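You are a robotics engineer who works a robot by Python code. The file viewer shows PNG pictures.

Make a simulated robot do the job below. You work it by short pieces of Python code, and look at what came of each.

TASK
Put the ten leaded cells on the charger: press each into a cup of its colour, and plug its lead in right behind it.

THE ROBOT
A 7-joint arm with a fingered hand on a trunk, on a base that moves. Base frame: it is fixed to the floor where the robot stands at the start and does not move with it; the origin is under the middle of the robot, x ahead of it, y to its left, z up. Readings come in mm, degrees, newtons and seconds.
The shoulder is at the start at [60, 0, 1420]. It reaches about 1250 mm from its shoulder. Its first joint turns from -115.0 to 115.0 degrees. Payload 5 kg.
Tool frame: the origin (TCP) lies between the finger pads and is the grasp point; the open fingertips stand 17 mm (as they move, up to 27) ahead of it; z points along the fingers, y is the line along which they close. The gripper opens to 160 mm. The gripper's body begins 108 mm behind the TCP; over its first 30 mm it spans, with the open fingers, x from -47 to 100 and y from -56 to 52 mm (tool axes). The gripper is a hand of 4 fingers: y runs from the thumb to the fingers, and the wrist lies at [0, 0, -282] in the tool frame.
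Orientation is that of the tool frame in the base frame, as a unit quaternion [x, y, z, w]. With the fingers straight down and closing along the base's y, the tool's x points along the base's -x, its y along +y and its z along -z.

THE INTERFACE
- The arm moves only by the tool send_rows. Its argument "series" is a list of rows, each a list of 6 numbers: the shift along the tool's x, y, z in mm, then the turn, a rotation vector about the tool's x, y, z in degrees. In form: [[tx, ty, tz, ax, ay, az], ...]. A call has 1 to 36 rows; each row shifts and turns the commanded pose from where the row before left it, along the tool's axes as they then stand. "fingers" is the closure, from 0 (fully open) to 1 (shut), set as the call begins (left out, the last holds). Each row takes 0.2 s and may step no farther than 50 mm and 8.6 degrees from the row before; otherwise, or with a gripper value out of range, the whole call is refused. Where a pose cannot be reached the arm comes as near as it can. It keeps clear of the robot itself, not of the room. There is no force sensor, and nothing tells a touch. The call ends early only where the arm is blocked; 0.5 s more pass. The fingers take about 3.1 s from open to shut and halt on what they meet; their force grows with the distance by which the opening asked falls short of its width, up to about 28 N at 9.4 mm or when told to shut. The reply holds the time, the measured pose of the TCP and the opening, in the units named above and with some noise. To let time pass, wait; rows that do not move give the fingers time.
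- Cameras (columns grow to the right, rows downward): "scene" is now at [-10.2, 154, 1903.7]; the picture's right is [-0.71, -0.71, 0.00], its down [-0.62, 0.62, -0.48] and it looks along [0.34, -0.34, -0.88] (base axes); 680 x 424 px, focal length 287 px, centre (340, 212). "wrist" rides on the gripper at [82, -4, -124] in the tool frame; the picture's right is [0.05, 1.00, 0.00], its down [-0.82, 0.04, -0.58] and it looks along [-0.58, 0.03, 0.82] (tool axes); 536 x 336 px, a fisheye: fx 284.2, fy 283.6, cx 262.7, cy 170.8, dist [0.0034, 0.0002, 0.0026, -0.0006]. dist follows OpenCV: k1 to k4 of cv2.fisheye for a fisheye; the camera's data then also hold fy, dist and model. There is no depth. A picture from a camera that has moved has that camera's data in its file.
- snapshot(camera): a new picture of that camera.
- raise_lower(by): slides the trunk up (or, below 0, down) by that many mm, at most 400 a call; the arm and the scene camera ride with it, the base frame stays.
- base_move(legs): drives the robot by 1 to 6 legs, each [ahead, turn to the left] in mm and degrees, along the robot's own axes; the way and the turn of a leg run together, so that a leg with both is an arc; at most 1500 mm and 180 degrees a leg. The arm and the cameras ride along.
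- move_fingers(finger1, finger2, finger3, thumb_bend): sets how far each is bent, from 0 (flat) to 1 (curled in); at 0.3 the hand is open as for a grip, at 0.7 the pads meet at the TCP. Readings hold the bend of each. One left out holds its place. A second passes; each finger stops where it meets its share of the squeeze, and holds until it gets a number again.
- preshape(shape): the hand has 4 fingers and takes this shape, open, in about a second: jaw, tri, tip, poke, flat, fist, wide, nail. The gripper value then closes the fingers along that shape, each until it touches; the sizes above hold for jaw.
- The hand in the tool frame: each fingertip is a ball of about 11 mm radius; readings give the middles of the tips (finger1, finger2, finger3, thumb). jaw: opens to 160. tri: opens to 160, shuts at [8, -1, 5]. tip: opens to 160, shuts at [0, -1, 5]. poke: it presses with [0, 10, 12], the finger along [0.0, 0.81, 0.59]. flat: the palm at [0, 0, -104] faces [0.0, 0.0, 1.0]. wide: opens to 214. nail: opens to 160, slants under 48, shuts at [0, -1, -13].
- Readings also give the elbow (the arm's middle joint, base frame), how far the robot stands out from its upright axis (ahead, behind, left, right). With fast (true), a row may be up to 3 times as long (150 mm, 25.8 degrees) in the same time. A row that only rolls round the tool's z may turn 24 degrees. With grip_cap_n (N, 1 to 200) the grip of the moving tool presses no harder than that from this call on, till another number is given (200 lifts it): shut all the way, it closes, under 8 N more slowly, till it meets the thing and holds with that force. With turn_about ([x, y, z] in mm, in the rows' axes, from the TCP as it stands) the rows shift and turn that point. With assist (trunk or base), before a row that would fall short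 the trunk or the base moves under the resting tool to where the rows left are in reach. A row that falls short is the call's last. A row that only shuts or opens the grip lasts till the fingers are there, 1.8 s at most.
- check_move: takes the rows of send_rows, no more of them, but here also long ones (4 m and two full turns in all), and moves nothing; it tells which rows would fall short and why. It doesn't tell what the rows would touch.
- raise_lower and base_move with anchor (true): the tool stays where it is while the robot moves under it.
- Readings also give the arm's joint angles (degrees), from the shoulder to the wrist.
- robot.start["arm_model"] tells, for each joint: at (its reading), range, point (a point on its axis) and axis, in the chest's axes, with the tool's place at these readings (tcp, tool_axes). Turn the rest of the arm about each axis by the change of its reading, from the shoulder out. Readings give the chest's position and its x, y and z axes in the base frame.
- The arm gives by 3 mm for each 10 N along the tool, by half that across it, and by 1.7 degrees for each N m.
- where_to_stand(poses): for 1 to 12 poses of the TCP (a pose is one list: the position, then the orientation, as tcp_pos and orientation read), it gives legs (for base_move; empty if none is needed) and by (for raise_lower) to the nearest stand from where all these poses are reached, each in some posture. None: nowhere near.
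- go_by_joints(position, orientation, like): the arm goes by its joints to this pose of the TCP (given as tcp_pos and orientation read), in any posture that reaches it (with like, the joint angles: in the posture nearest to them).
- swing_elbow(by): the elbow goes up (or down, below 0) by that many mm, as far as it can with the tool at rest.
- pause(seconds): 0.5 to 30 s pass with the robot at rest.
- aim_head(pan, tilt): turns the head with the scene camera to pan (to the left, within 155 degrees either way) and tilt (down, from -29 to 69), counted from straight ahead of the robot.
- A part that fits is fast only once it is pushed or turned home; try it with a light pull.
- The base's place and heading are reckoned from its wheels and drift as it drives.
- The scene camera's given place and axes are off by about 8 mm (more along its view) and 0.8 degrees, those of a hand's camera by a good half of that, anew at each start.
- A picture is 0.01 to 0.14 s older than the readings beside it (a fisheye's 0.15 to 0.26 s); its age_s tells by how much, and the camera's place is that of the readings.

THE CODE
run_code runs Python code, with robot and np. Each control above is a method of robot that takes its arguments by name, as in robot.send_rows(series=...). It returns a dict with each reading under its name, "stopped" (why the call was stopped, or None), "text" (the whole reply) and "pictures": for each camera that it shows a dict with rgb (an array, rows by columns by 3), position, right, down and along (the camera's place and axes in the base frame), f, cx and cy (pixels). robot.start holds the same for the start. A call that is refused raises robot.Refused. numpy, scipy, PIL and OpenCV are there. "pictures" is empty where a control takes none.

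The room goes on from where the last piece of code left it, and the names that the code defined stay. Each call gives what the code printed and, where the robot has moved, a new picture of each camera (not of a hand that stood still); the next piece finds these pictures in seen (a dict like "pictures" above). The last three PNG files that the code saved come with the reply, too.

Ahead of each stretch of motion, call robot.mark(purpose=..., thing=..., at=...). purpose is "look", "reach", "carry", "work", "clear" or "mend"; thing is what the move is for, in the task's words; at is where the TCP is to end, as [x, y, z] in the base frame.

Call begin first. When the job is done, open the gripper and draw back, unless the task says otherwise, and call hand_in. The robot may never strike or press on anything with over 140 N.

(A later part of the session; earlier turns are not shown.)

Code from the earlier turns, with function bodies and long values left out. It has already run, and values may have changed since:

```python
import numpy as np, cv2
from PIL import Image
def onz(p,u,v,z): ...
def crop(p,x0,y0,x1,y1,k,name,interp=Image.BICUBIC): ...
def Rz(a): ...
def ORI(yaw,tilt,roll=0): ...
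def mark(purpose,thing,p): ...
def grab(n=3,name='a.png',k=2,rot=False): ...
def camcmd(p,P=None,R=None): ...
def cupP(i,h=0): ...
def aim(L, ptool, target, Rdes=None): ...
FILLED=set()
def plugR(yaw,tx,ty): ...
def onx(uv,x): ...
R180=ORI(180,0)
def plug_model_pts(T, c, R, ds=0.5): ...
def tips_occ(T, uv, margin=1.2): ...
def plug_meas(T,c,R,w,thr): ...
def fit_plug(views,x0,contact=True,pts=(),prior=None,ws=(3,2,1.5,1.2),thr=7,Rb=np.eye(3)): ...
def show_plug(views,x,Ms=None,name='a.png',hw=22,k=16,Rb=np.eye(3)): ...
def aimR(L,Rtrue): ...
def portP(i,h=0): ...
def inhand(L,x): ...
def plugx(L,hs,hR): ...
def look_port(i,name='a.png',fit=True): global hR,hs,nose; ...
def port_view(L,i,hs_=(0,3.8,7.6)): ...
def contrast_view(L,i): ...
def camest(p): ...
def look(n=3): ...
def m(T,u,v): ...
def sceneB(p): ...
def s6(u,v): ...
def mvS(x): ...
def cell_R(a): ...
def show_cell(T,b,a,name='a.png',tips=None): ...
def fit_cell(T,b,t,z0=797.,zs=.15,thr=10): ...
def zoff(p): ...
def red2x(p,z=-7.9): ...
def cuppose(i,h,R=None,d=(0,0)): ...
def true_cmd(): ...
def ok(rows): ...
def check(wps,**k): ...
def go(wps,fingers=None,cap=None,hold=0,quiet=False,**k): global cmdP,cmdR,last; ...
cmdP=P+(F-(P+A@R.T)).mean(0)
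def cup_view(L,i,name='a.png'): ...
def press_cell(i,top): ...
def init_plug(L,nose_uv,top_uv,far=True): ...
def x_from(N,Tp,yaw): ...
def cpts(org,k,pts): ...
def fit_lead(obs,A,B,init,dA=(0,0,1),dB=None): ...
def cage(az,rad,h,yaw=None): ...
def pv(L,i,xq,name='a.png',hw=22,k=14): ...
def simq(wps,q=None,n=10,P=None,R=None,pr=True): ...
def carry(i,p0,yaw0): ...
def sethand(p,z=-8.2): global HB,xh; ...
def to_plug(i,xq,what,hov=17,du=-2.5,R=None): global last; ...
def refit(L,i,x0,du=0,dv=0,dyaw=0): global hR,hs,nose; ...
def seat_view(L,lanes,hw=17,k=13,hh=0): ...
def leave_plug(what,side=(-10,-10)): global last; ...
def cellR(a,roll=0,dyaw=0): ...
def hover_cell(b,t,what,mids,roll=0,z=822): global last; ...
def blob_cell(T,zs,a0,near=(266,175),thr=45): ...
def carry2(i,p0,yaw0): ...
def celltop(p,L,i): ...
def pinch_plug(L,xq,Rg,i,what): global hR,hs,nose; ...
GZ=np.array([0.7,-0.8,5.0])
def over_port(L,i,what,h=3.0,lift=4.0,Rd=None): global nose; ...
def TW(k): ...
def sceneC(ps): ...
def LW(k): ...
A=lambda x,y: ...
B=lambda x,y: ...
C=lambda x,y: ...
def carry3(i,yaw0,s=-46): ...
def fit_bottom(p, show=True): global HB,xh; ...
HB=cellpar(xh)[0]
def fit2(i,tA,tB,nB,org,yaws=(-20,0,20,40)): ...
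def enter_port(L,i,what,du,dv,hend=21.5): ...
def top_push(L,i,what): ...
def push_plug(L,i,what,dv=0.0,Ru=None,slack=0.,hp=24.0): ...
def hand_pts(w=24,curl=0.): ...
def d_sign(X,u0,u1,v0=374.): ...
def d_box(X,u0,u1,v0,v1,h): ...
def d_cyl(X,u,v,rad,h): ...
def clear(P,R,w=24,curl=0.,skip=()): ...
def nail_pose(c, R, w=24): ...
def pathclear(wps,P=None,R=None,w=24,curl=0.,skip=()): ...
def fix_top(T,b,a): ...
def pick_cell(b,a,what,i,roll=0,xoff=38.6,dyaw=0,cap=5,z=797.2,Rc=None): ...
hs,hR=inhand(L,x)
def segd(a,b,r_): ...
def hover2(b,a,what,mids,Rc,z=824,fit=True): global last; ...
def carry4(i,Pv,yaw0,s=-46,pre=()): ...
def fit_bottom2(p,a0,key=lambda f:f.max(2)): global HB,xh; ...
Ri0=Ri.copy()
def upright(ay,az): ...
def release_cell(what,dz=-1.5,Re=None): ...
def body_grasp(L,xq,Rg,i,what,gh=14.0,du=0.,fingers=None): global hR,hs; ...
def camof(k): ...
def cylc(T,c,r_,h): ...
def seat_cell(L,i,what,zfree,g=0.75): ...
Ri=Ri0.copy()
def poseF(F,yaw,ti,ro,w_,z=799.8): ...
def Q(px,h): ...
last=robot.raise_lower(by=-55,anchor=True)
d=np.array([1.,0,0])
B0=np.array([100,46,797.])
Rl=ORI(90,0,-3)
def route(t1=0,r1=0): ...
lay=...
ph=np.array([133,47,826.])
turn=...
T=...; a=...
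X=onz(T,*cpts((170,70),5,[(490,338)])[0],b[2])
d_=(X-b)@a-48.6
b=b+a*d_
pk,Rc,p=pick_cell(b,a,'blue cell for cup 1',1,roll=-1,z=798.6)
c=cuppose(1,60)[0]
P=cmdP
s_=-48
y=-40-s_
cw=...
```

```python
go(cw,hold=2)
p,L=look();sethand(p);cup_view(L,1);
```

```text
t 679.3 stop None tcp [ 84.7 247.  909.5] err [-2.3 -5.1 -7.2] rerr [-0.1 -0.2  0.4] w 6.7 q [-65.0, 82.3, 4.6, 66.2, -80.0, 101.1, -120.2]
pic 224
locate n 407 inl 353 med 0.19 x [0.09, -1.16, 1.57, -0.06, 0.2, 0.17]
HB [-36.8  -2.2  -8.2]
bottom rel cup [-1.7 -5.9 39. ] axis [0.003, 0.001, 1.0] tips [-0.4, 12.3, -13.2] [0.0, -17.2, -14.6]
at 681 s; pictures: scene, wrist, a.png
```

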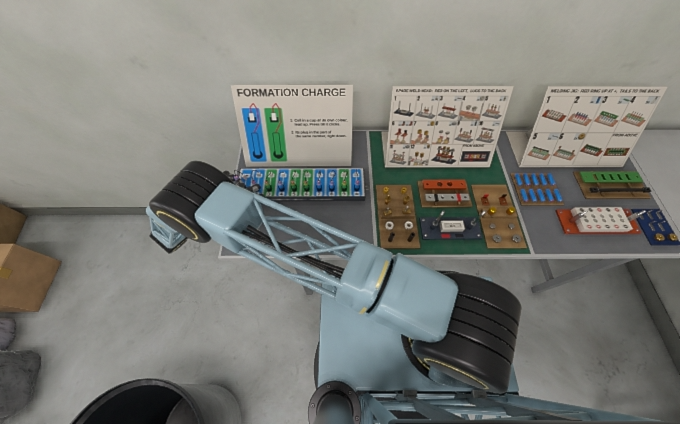

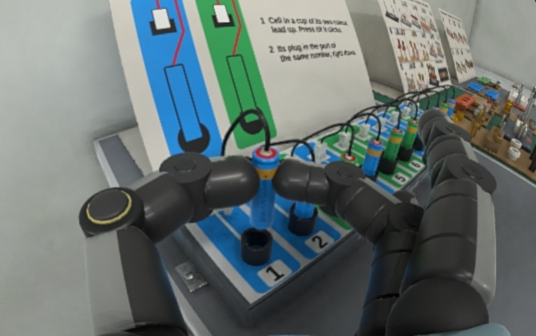

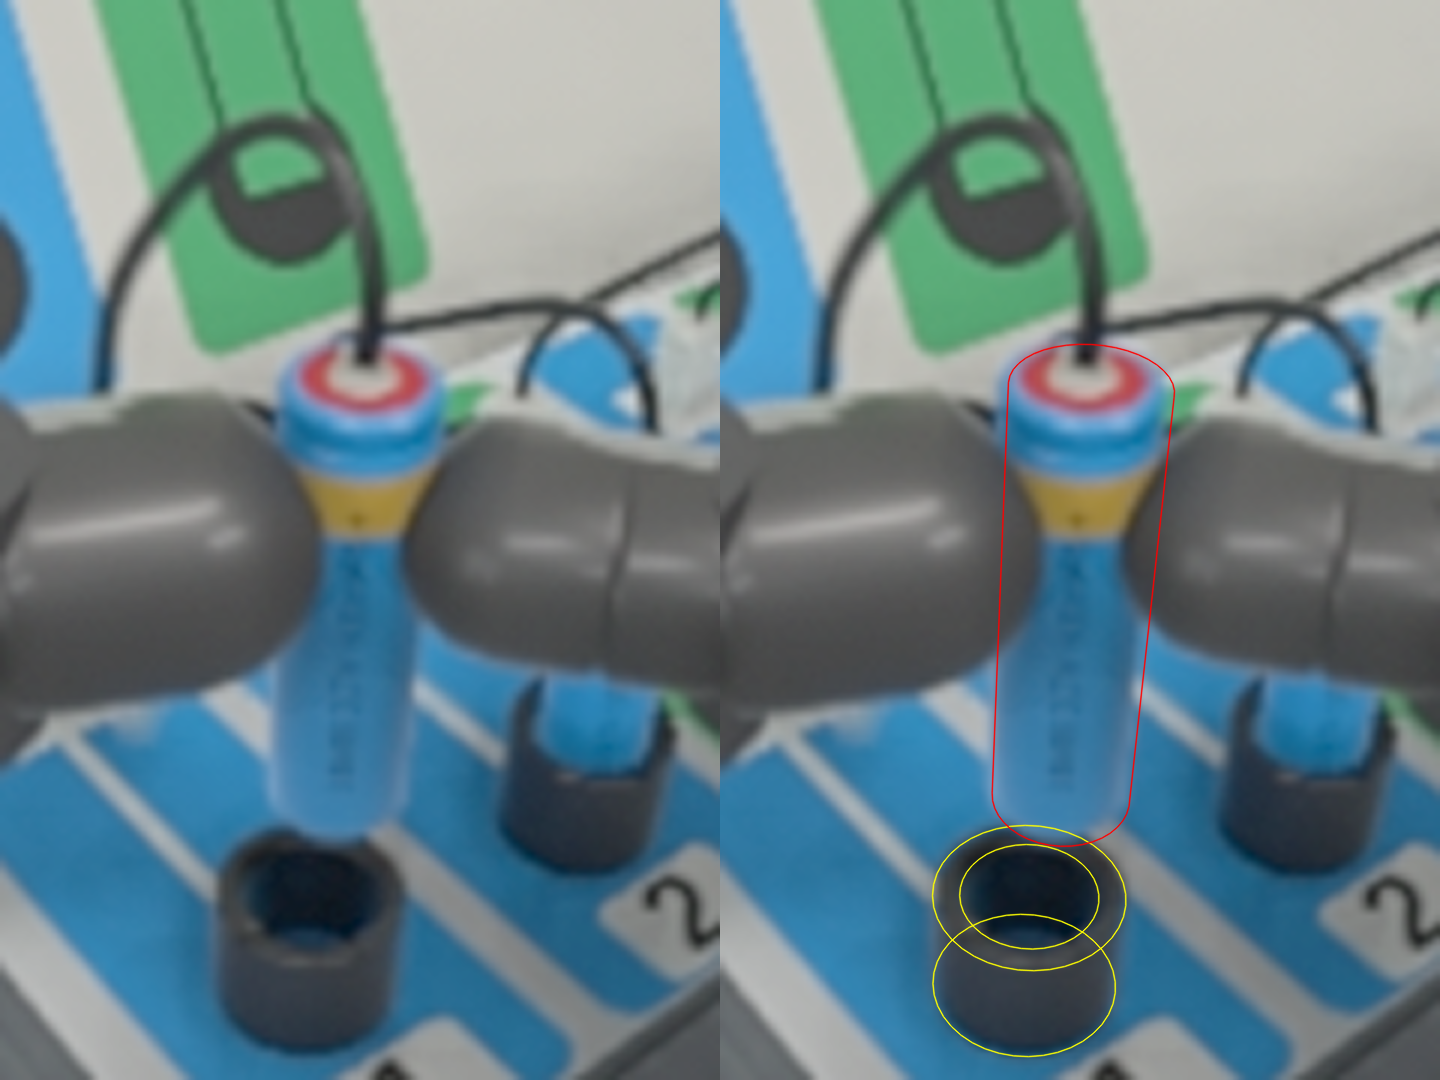

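```python
Ri=Rz(-1)@Ri0
go([aim(L,HB+[0,-0.4,1.1],cupP(1,20.5)+[0,-1,0],Ri)+(12,)],hold=2)
p,L=look();fit_bottom2(p,np.array([0.3,-1.4]));cup_view(L,1);zf=zoff(p);print(zf)
```

```text
t 681.6 stop None tcp [ 87.3 251.1 891.8] err [-1.  -4.7 -6.4] rerr [-0.2 -0.2  0.2] w 5.6 q [-64.9, 84.6, 4.3, 63.1, -79.5, 101.4, -120.9]
pic 225
locate n 373 inl 319 med 0.19 x [-1.2, -1.22, 1.05, -0.16, 0.04, 0.01]
HB [-37.2  -2.6  -7.1] ang [ 0.4 -1.3] n 47
bottom rel cup [-0.3 -1.  20.9] axis [0.001, 0.003, 1.0] tips [-0.4, 11.8, -12.6] [0.0, -17.2, -14.6]
-6.613353545251471
at 682 s; pictures: scene, wrist, a.png
```

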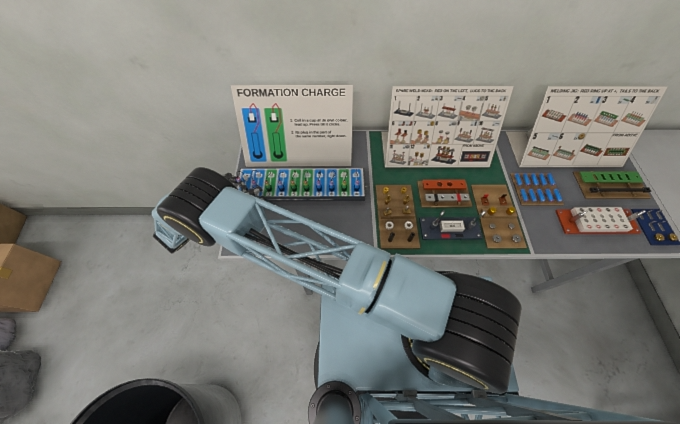

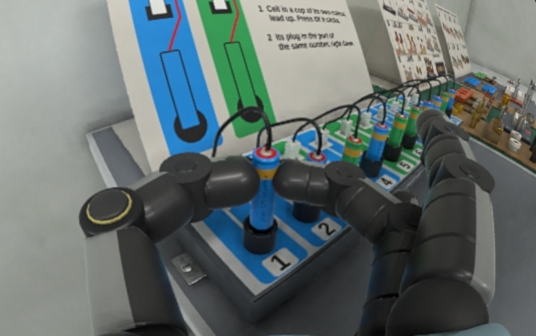

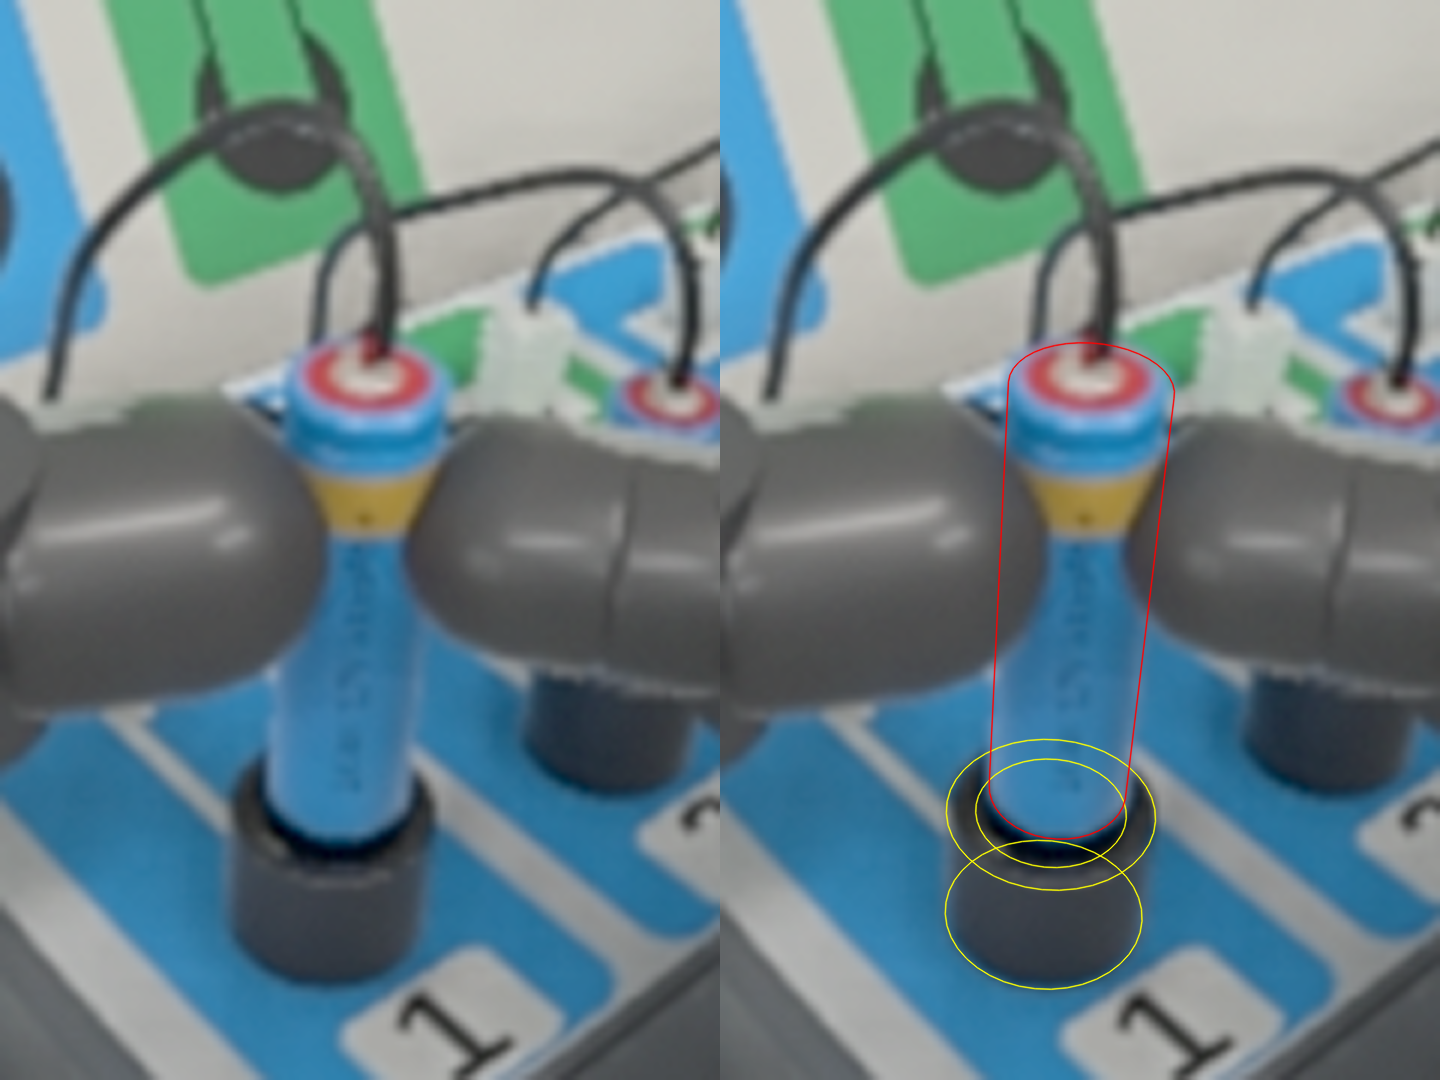

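```python
p,L,t=seat_cell(L,1,'blue cell into cup 1',zf+0.6)
```

```text
pic 226
locate n 391 inl 348 med 0.19 x [-0.13, -1.23, 3.07, -0.13, 0.13, 0.06]
red [265.9 153.1] top rel cup [ 0.3 -0.3 62.1]
bottom rel cup [ 0.8  0.3 12.8] axis [0.002, 0.002, 1.0] tips [-0.4, 11.8, -12.6] [0.0, -17.2, -14.6]
t 683.9 stop None tcp [ 86.9 252.6 869.2] err [-1.7 -3.9 -2.1] rerr [-0.2 -0.   0.1] w 5.4 q [-65.0, 87.5, 3.9, 60.0, -79.4, 101.0, -121.1]
pic 227
locate n 368 inl 309 med 0.21 x [-0.57, -1.43, 1.93, -0.18, 0.34, 0.08]
red [266.5 152.1] top rel cup [ 0.2 -0.2 48.6]
bottom rel cup [-0.   0.2 -1.1] axis [0.006, 0.003, 1.0] tips [-0.4, 11.8, -12.6] [0.0, -17.2, -14.6]
t 684.6 stop None tcp [ 87.1 252.8 869.7] err [-1.4 -3.7 -7.6] rerr [-0.3 -0.1  0.4] w 5.3 q [-65.0, 87.0, 3.9, 60.8, -79.2, 100.9, -121.0]
pic 228
locate n 398 inl 320 med 0.21 x [-0.98, -0.66, 0.72, -0.34, 0.29, 0.13]
red [266.4 152.3] top rel cup [ 0.3 -0.2 48.3]
bottom rel cup [ 0.6  0.6 -1.7] axis [0.005, 0.006, 1.0] tips [-0.4, 11.8, -12.6] [0.0, -17.2, -14.6]
hand rose -0.7 -7.964888920199655
at 685 s; pictures: scene, wrist, a.png
```

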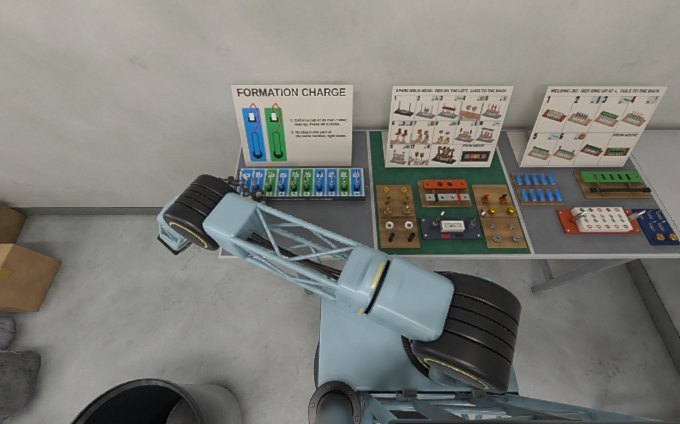

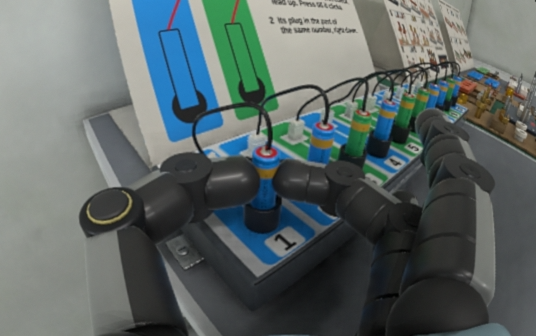

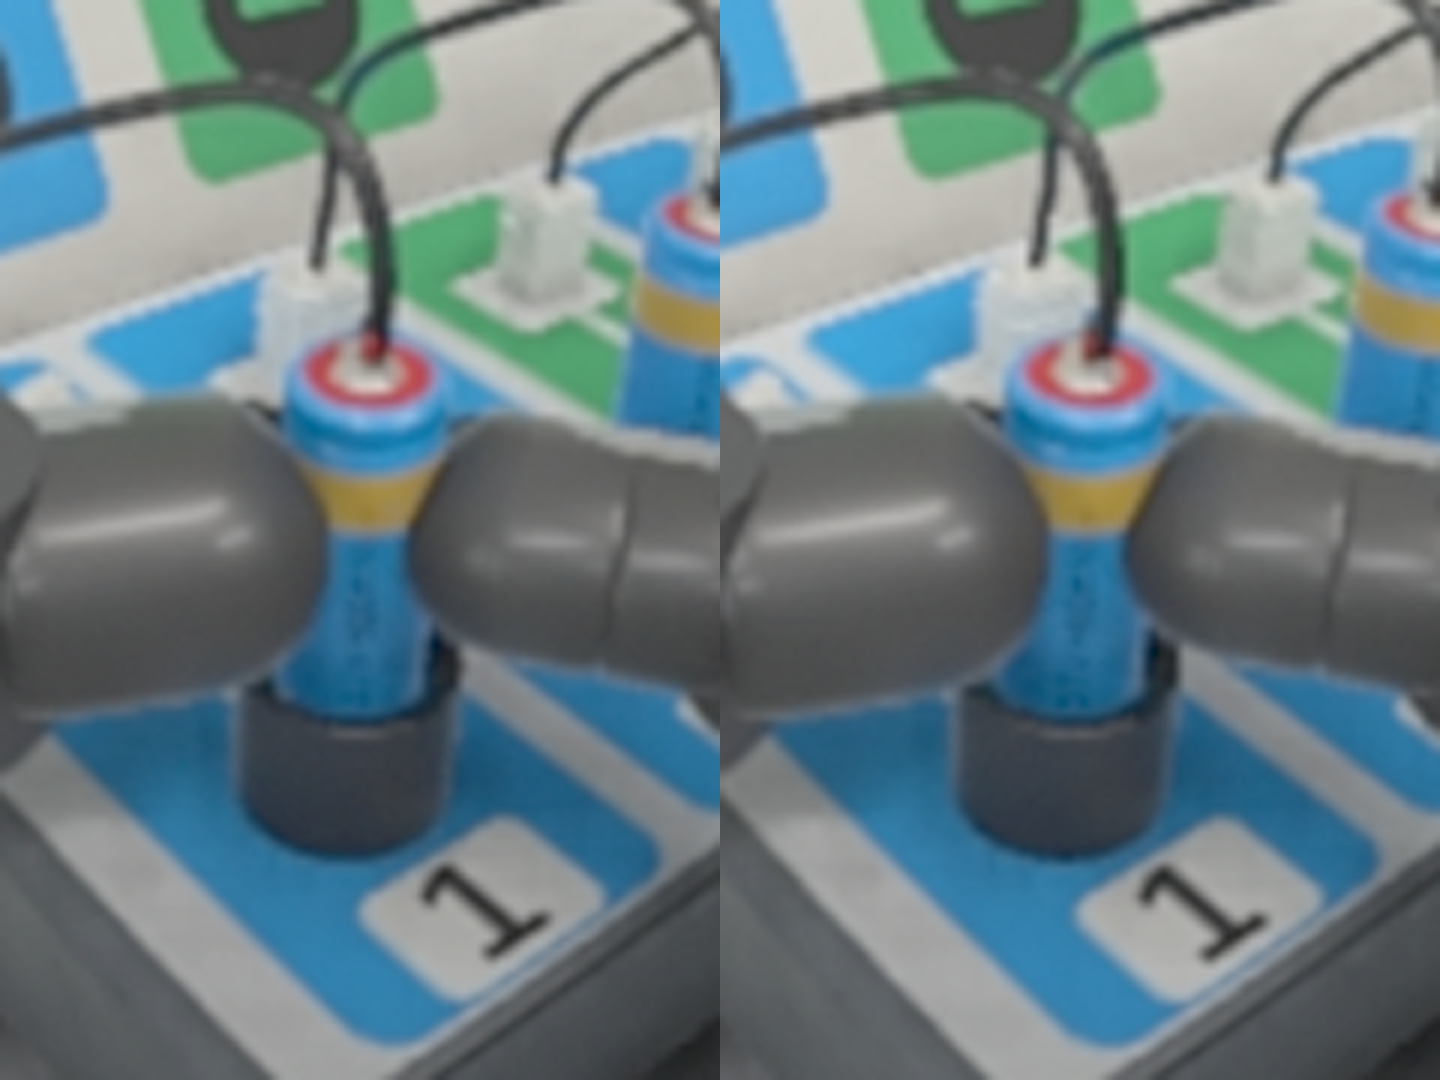

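```python
LA=L;FILLED.add(1);Ri=Ri0.copy()
crop(p,160,90,280,200,8,'b.png',Image.LANCZOS)
p,L=release_cell('blue cell in cup 1',-2.2,ORI(-45,57));LB=L
```

```text
t 688.0 stop None tcp [ 63.8 223.3 933.9] err [ 0.2 -4.5 -5.2] rerr [-0.1 -0.   0.3] w 32.4 q [-55.2, 67.5, 18.6, 75.0, -68.8, 85.7, -122.5]
pic 229
locate n 740 inl 706 med 0.10 x [-0.43, -1.44, -0.06, -0.1, -0.06, -0.04]
crop origin 167 68 k 10
at 688 s; pictures: scene, wrist, b.png, a.png
```

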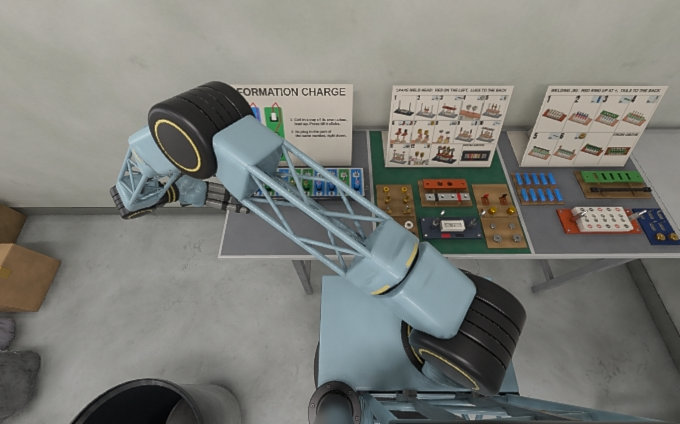

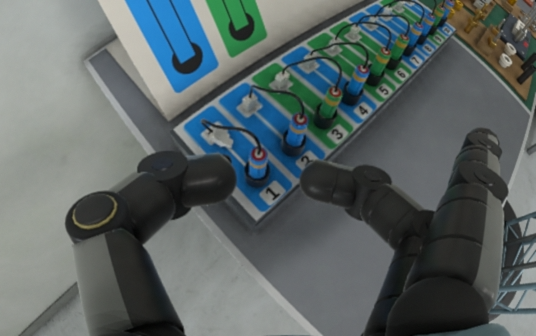

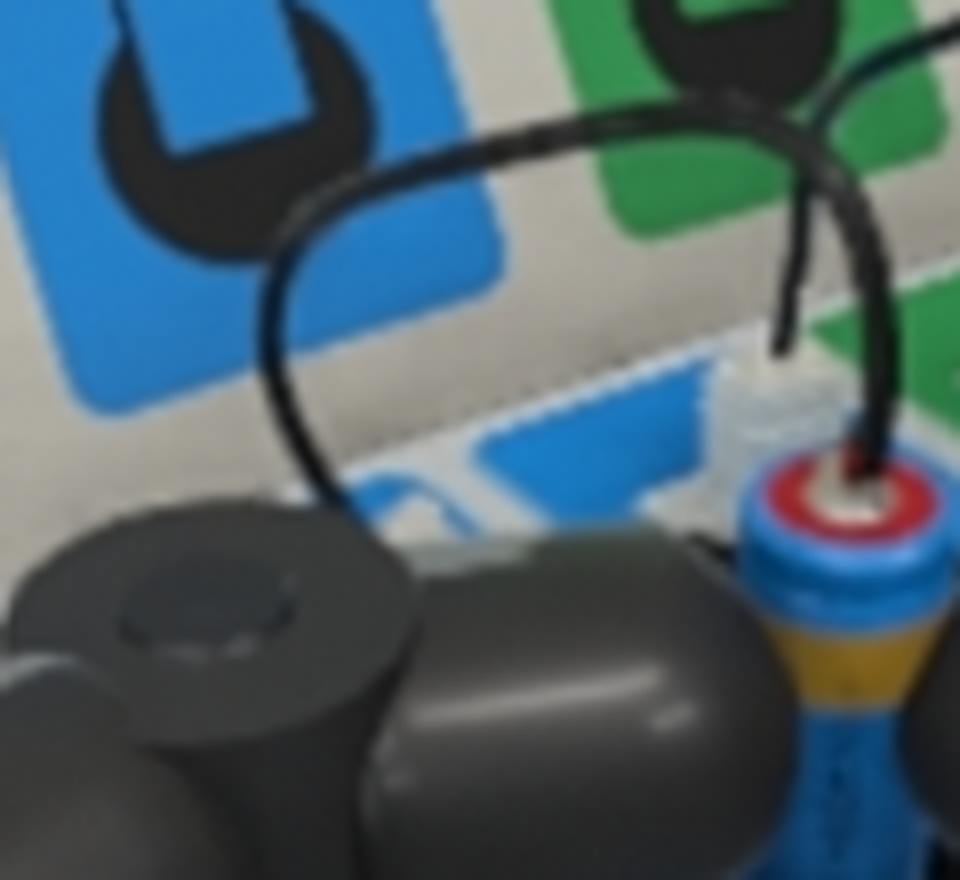

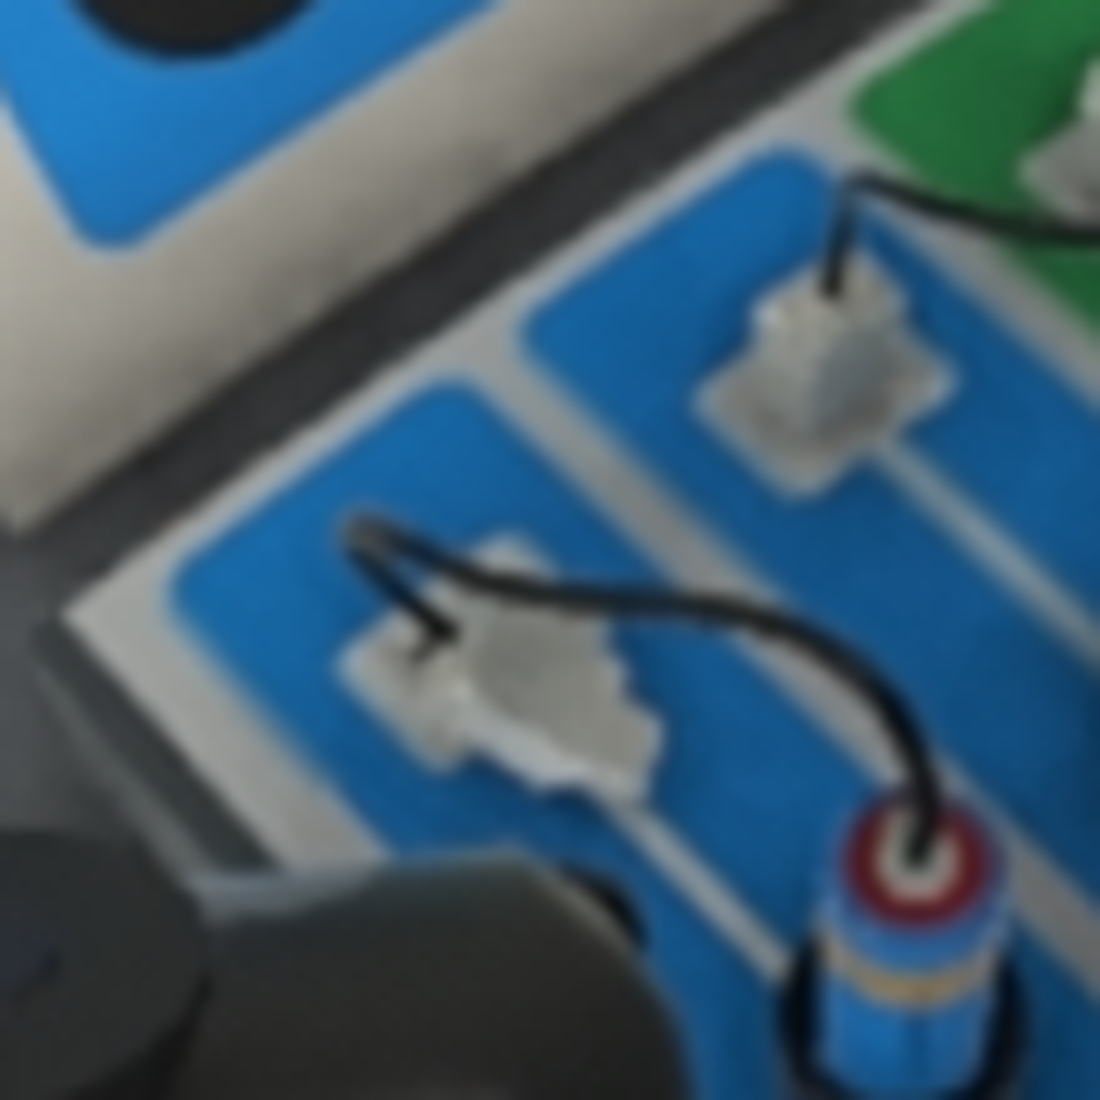

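```python
xq=fit2(1,None,(452,634),(632,762),(167,68),yaws=(0,15,30,45))
```

```text
nose [  3.2 -20.8   1.5] tops [array([-5.4, -7.2, 18.7]), array([-0.4,  2.5,  0.3])]
plug [80.4, 290.4, 842.3, -20.7, -55.3, -23.4] n [105] med 0.17
plug [80.5, 291.3, 841.9, 36.8, -36.5, -24.0] n [153] med 0.14
plug [80.5, 291.3, 841.9, 36.8, -36.3, -24.0] n [154] med 0.13
plug [80.5, 291.3, 841.9, 36.9, -36.3, -24.1] n [153] med 0.14
[  0.5 -17.3   7.3  36.8 -36.3 -24. ]
at 688 s; pictures: a.png
```

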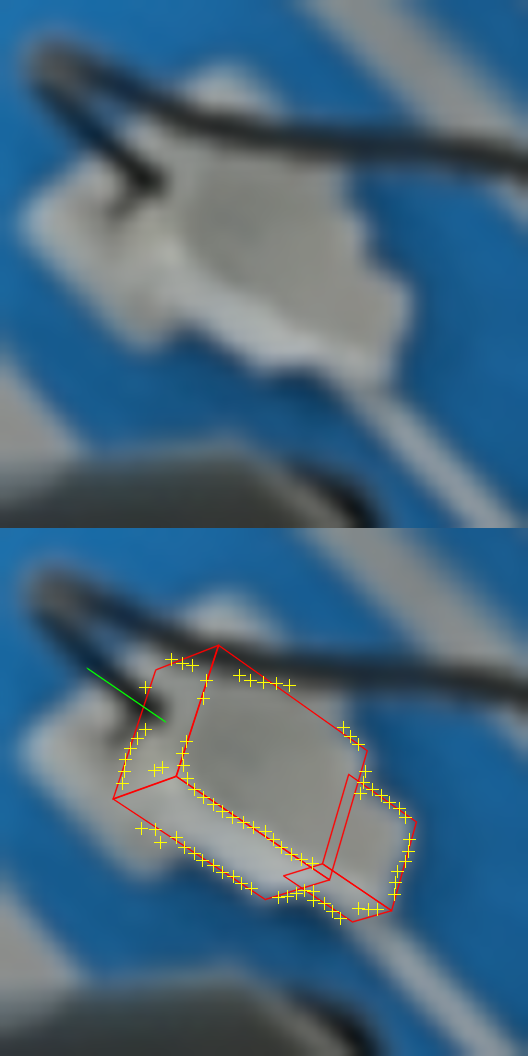

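```python
Rg=plugR(36,-24,-16.5)@R180
Gp=xq[:3]+plugR(*xq[3:])[:,2]*14;Pg=Gp-Rg@GZ
print(clear(Pg,Rg,19,0,skip=('cells',))[:4],clear(Pg,Rg,8,.8,skip=('cells',))[:4])
print(np.round(Rg.T@plugR(*xq[3:]),2))
p,L,Rg=to_plug(1,xq,'plug of cell 1',hov=9,du=0,R=Rg)
LC=L
x,Ms=fit_plug([LB,LC],xq,True,prior=(xq,np.array([2,2,2,10,5,5])));show_plug([LB,LC],x,Ms,'b.png',k=12);print(x-np.r_[portP(1),0,0,0])
```

```text
[(20.8, 'charger', 'f2a'), (40.2, 'sign1', 'body'), (47.2, 'mat', 'f3a'), (463.2, 'board1', 'thumb ip')] [(20.7, 'charger', 'f2a'), (34.4, 'mat', 'f3a'), (40.2, 'sign1', 'body'), (466.7, 'board1', 'thumb2')]
[[-0.  -1.  -0.2]
 [-1.   0.  -0. ]
 [ 0.   0.2 -1. ]]
21 every row is in reach
t 693.6 stop None tcp [ 67.2 308.4 871.9] err [-1.9 -3.6 -5.4] rerr [-0.2 -0.4  0.2] w 19.3 q [-37.2, 87.0, 27.3, 26.7, -22.5, 98.1, -78.1]
pic 230
locate n 362 inl 344 med 0.21 x [-2.47, -2.15, -0.85, -0.76, -0.74, -0.17]
[-14.1  -2.2  35.9] [[29.5, 125.2, -15.4], [-0.5, 20.4, 5.4], [-29.8, 123.2, -12.5], [0.2, -21.6, 4.2]]
plug [80.5, 291.5, 841.8, 36.8, -35.4, -25.2] n [151, 126] med 0.13
[  0.5 -17.1   7.2  36.8 -35.4 -25.2]
at 694 s; pictures: scene, wrist, a.png, b.png
```

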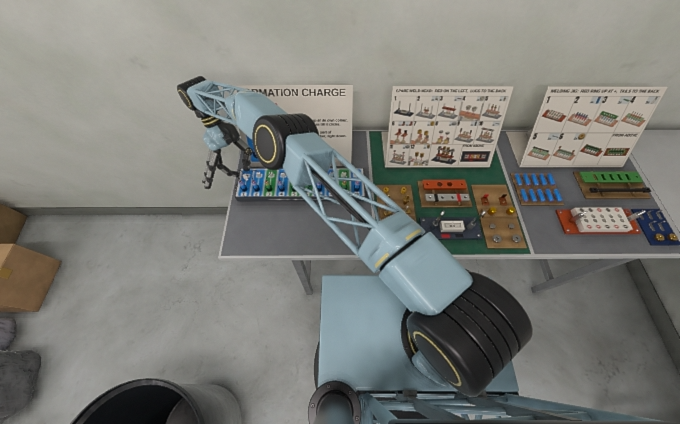

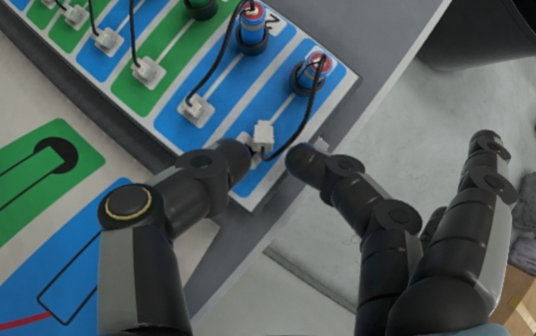

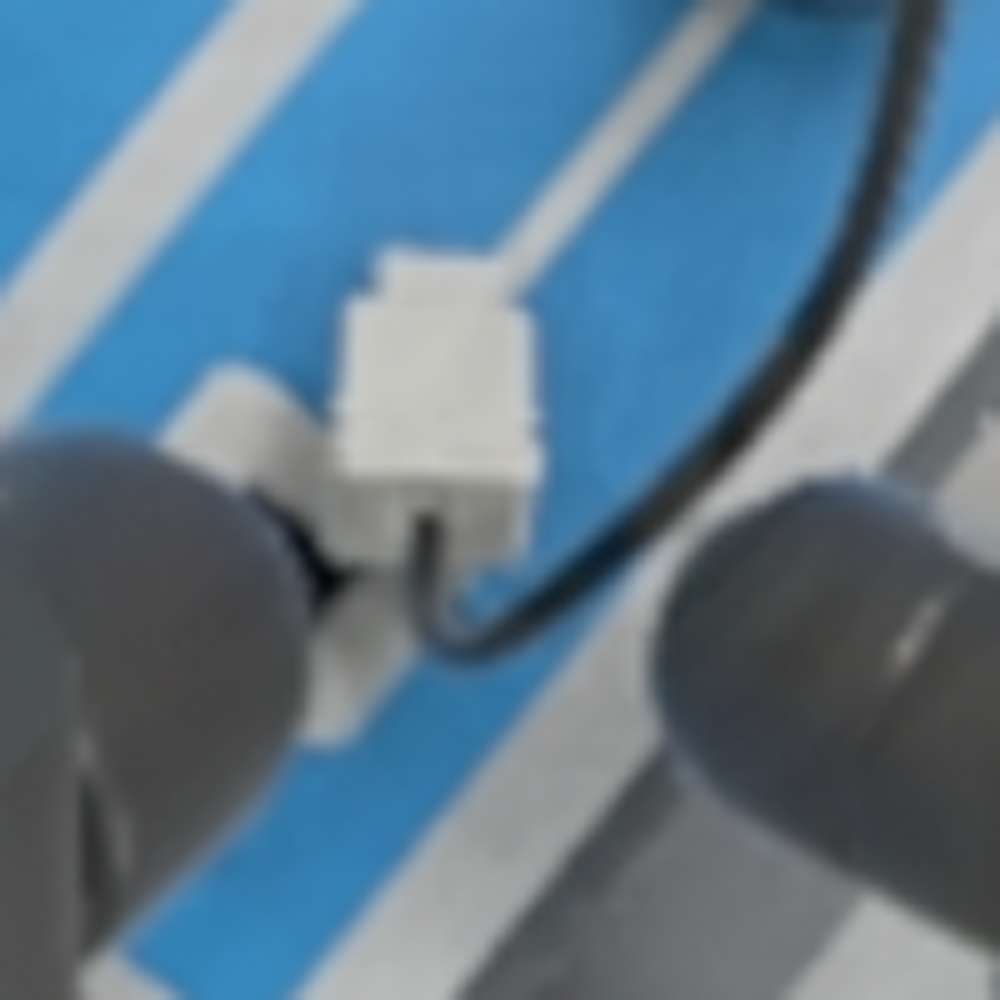

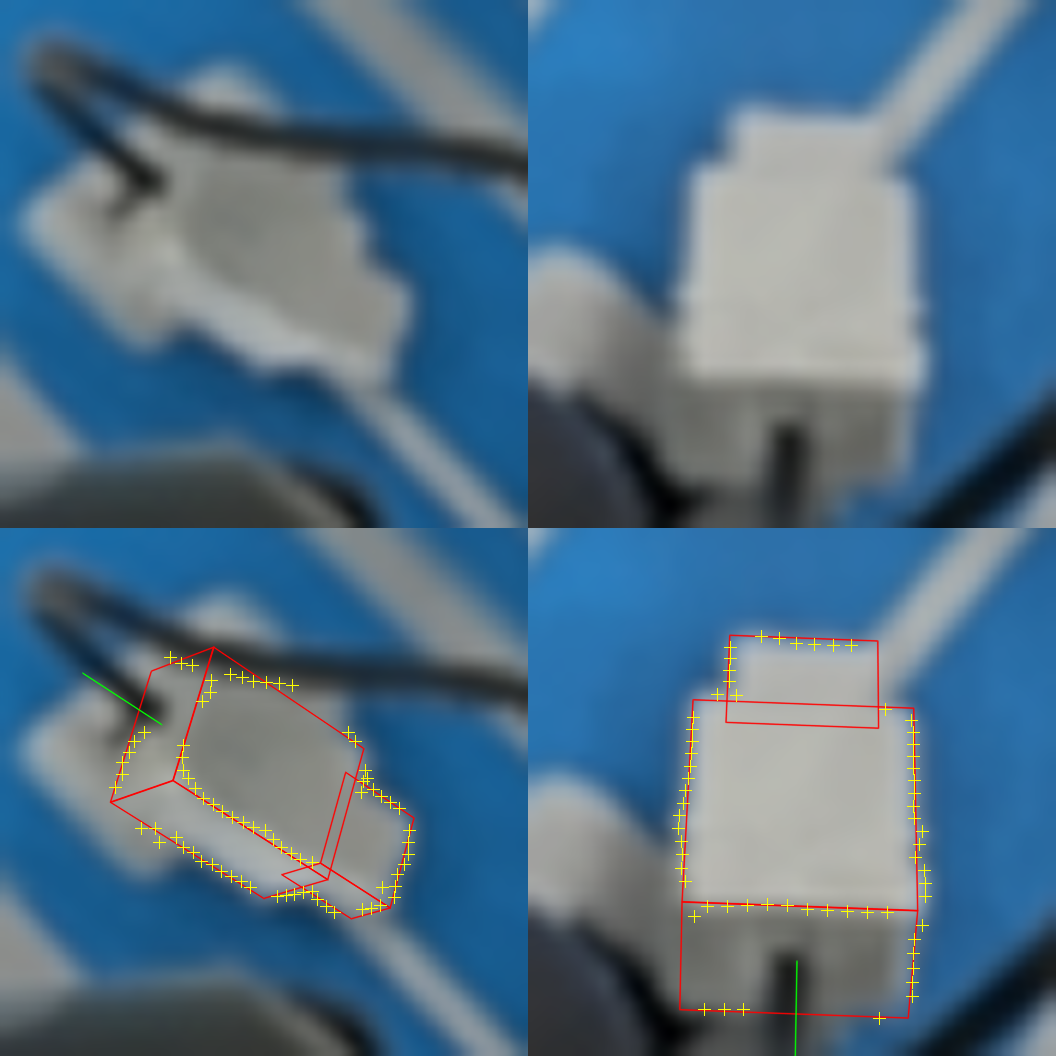

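```python
p,L=body_grasp(LC,x,Rg,1,'plug of cell 1',gh=13.5)
if 6<last['width']<11 and abs(hs[1])<4:
    p,L,x0=over_port(L,1,'plug of cell 1',h=3.5,lift=7)
```

```text
t 696.9 stop None tcp [ 74.2 302.2 857. ] err [-1.8 -4.5 -5.4] rerr [-0.4 -0.2 -0. ] w 9.4 q [-35.2, 84.5, 27.4, 34.6, -22.4, 92.4, -76.9]
pic 231
locate n 332 inl 306 med 0.28 x [-1.86, -2.32, -1.93, -1.0, -0.42, -0.42]
[[29.7, 98.7, 2.8], [0.0, 13.6, 5.9], [-29.7, 102.8, 2.0], [-0.2, -17.0, 4.3]] [-6.3 -8.2 19.9]
plug [81.3, 292.5, 841.8, 36.7, -35.3, -25.3] n [68] med 0.08
[ 3.3 -1.8 16.4] [[-0.01, -0.97, -0.25], [-1.0, 0.01, 0.02], [-0.01, 0.25, -0.97]]
t 699.9 stop None tcp [ 80.1 309.9 863.3] err [-0.8 -4.1 -6.8] rerr [-0.4 -0.3  0. ] w 9.4 q [-43.7, 57.5, 5.1, 87.5, -32.0, 27.1, -17.4]
pic 232
locate n 398 inl 371 med 0.20 x [-3.58, -1.79, -0.7, -0.48, 0.09, -0.2]
pred [-1.2  0.9 10.9  0.2  0.5  0.5] tool h 27.648807109738186
nose rel port [-1.3  0.9  3.3]
at 700 s; pictures: scene, wrist, b.png, a.png
```

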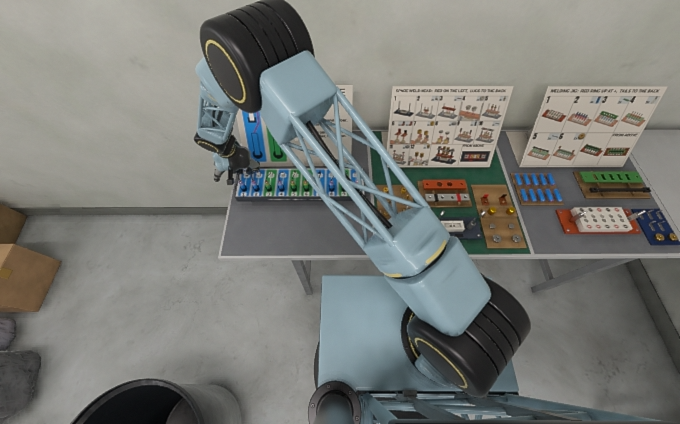

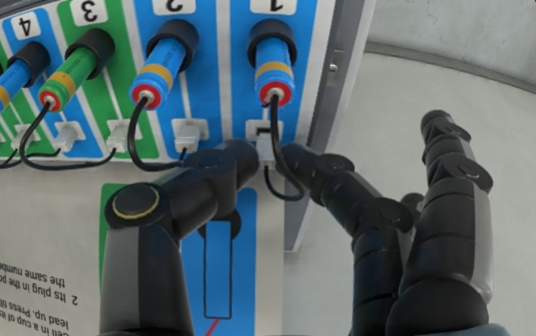

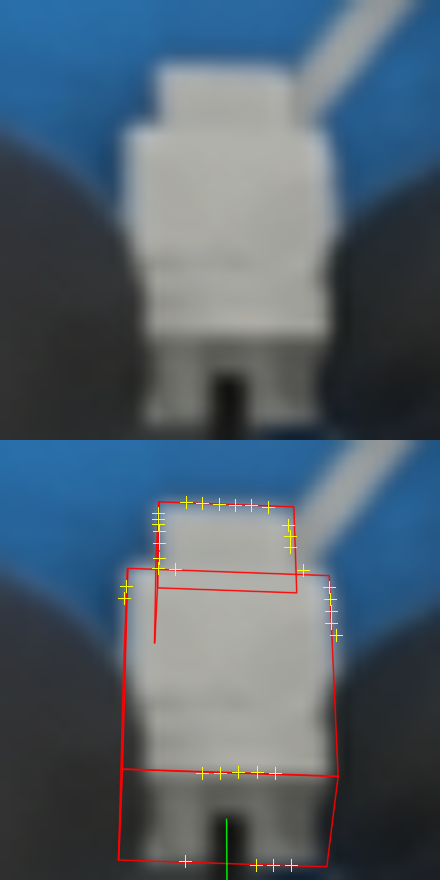

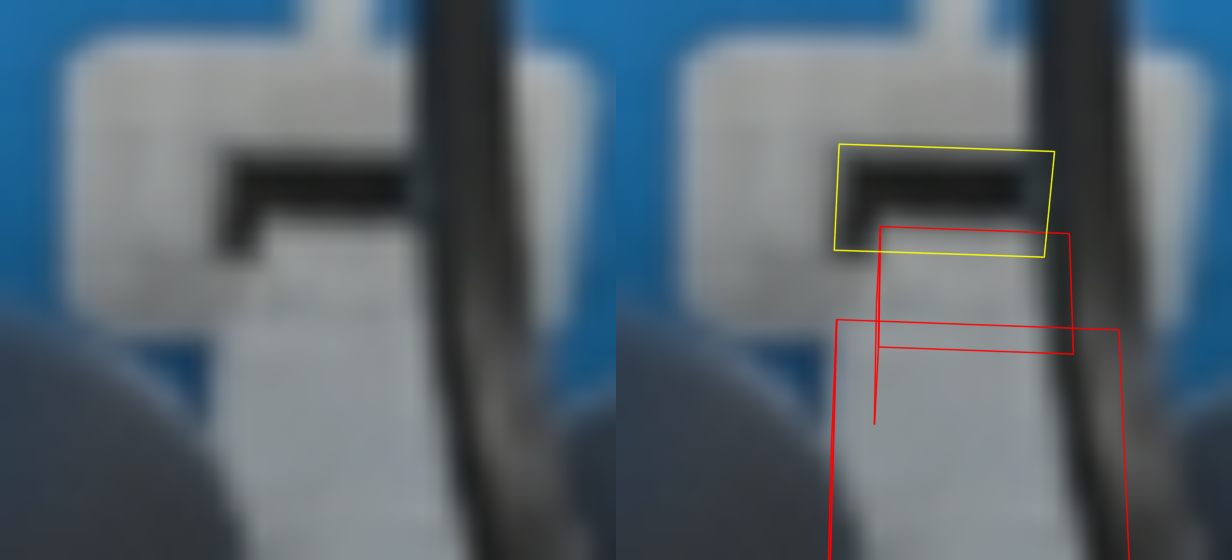

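```python
p,L=enter_port(L,1,'plug of cell 1 into port 1',1.1,-0.6,hend=20.5)
```

```text
t 701.1 stop None tcp [ 80.  310.3 857.2] err [-2.  -3.1 -4.2] rerr [-0.2 -0.4 -0. ] w 9.3 q [-44.0, 58.1, 4.7, 87.4, -32.2, 26.7, -17.1]
pic 233
locate n 369 inl 341 med 0.20 x [-2.4, -2.09, 0.66, -0.31, -0.01, -0.08]
[-1.7 -1.1 22.3]
at 701 s; pictures: scene, wrist, a.png
```

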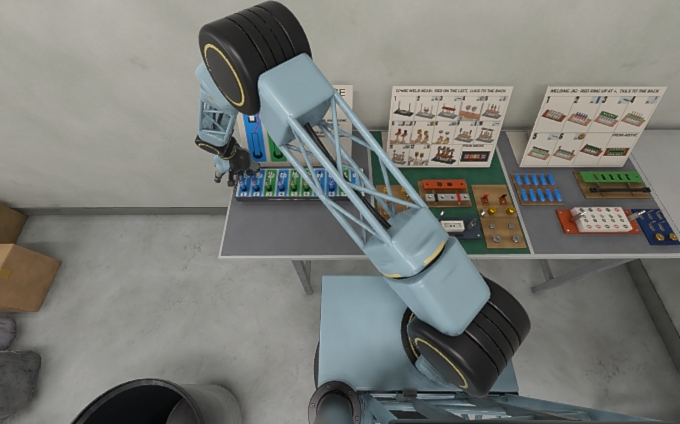

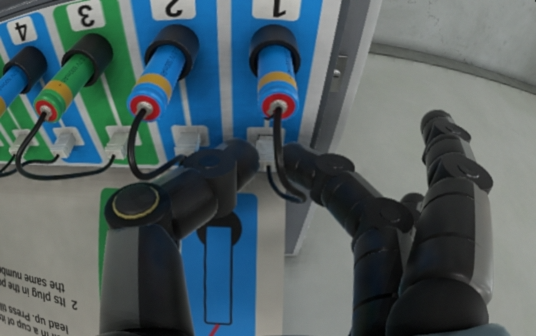

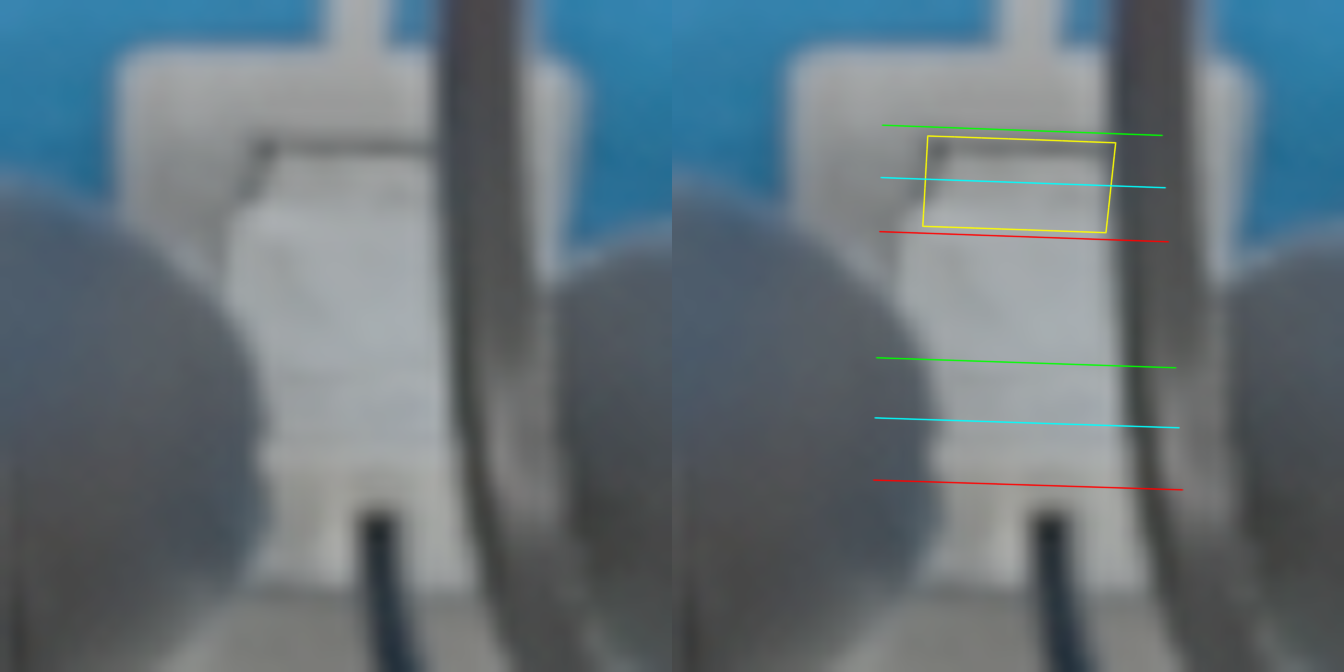

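```python
p,L=top_push(L,1,'plug of cell 1 into port 1')
```

```text
pic 234
locate n 458 inl 423 med 0.20 x [-3.14, -2.34, -1.24, -0.2, -0.11, -0.24]
[-1.2 -0.1 36.1] [[30.0, 113.3, -5.5], [-0.2, 11.1, 6.7], [-29.8, 113.8, -5.8], [0.4, -11.7, 5.0]]
at 706 s; pictures: scene, wrist, c.png
```

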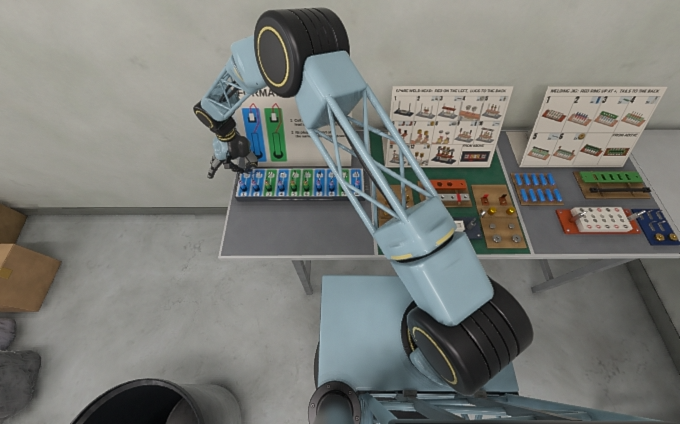

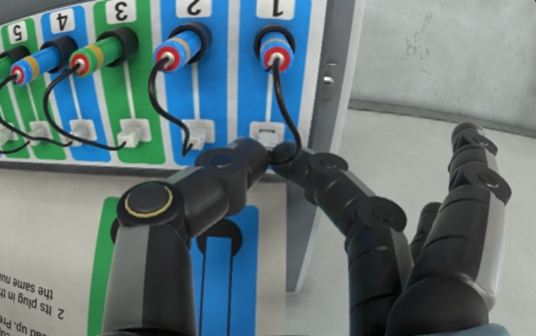

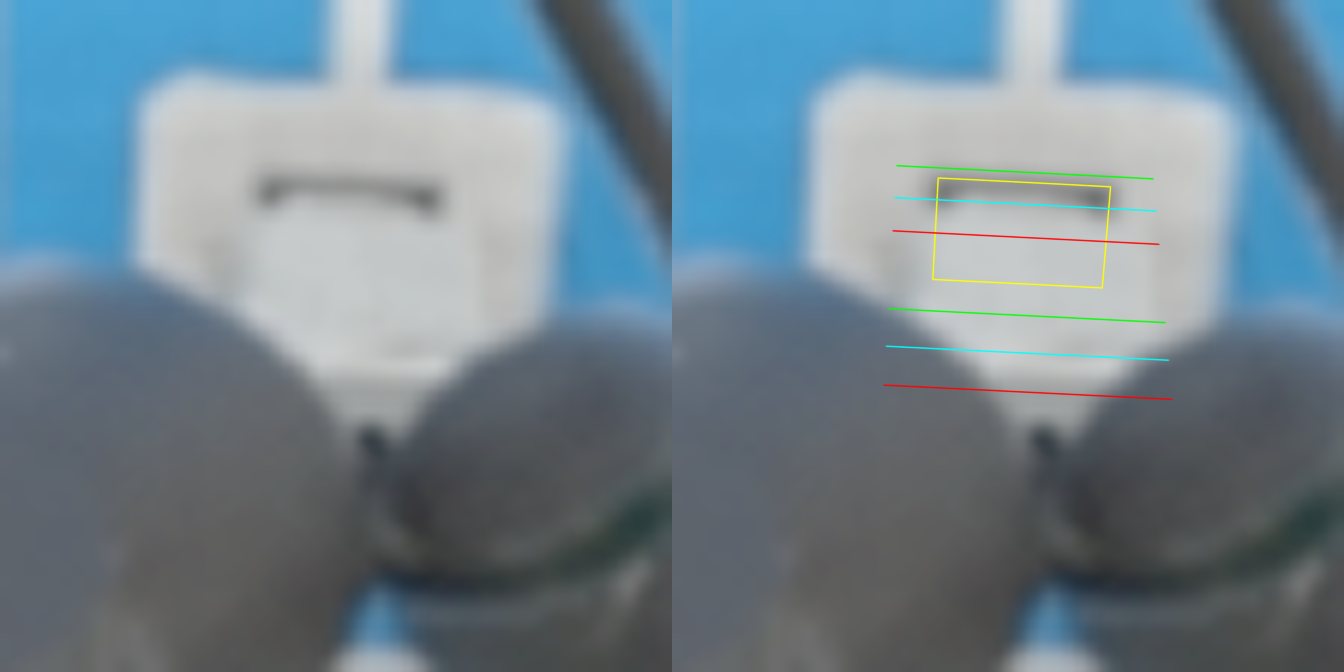

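```python
p,L=push_plug(L,1,'plug of cell 1 into port 1',0.2,hp=23,slack=2.5)
```

```text
t 707.4 stop None tcp [ 80.7 310.  866. ] err [-2.7 -4.5 -0.1] rerr [ 0.1 -0.  -0.1] w 0.0 q [-32.7, 62.6, 18.2, 76.9, -23.9, 44.1, -32.2]
pic 235
locate n 438 inl 407 med 0.20 x [-3.1, -2.04, -1.6, -0.1, 0.04, -0.22]
pushed [-1.3  0.1 29.3] [-0.2, 11.1, 6.7] [0.4, -11.7, 5.0]
t 709.3 stop None tcp [ 81.5 310.8 868.7] err [-1.9 -3.7 -7.9] rerr [-0.  -0.2  0. ] w 0.0 q [-32.6, 62.1, 18.3, 77.2, -23.8, 44.5, -32.3]
pic 236
locate n 454 inl 416 med 0.20 x [-2.89, -2.44, -1.06, -0.26, -0.2, -0.24]
pulled [-0.3  0.2 33.3]
at 709 s; pictures: scene, wrist, a.png, b.png
```

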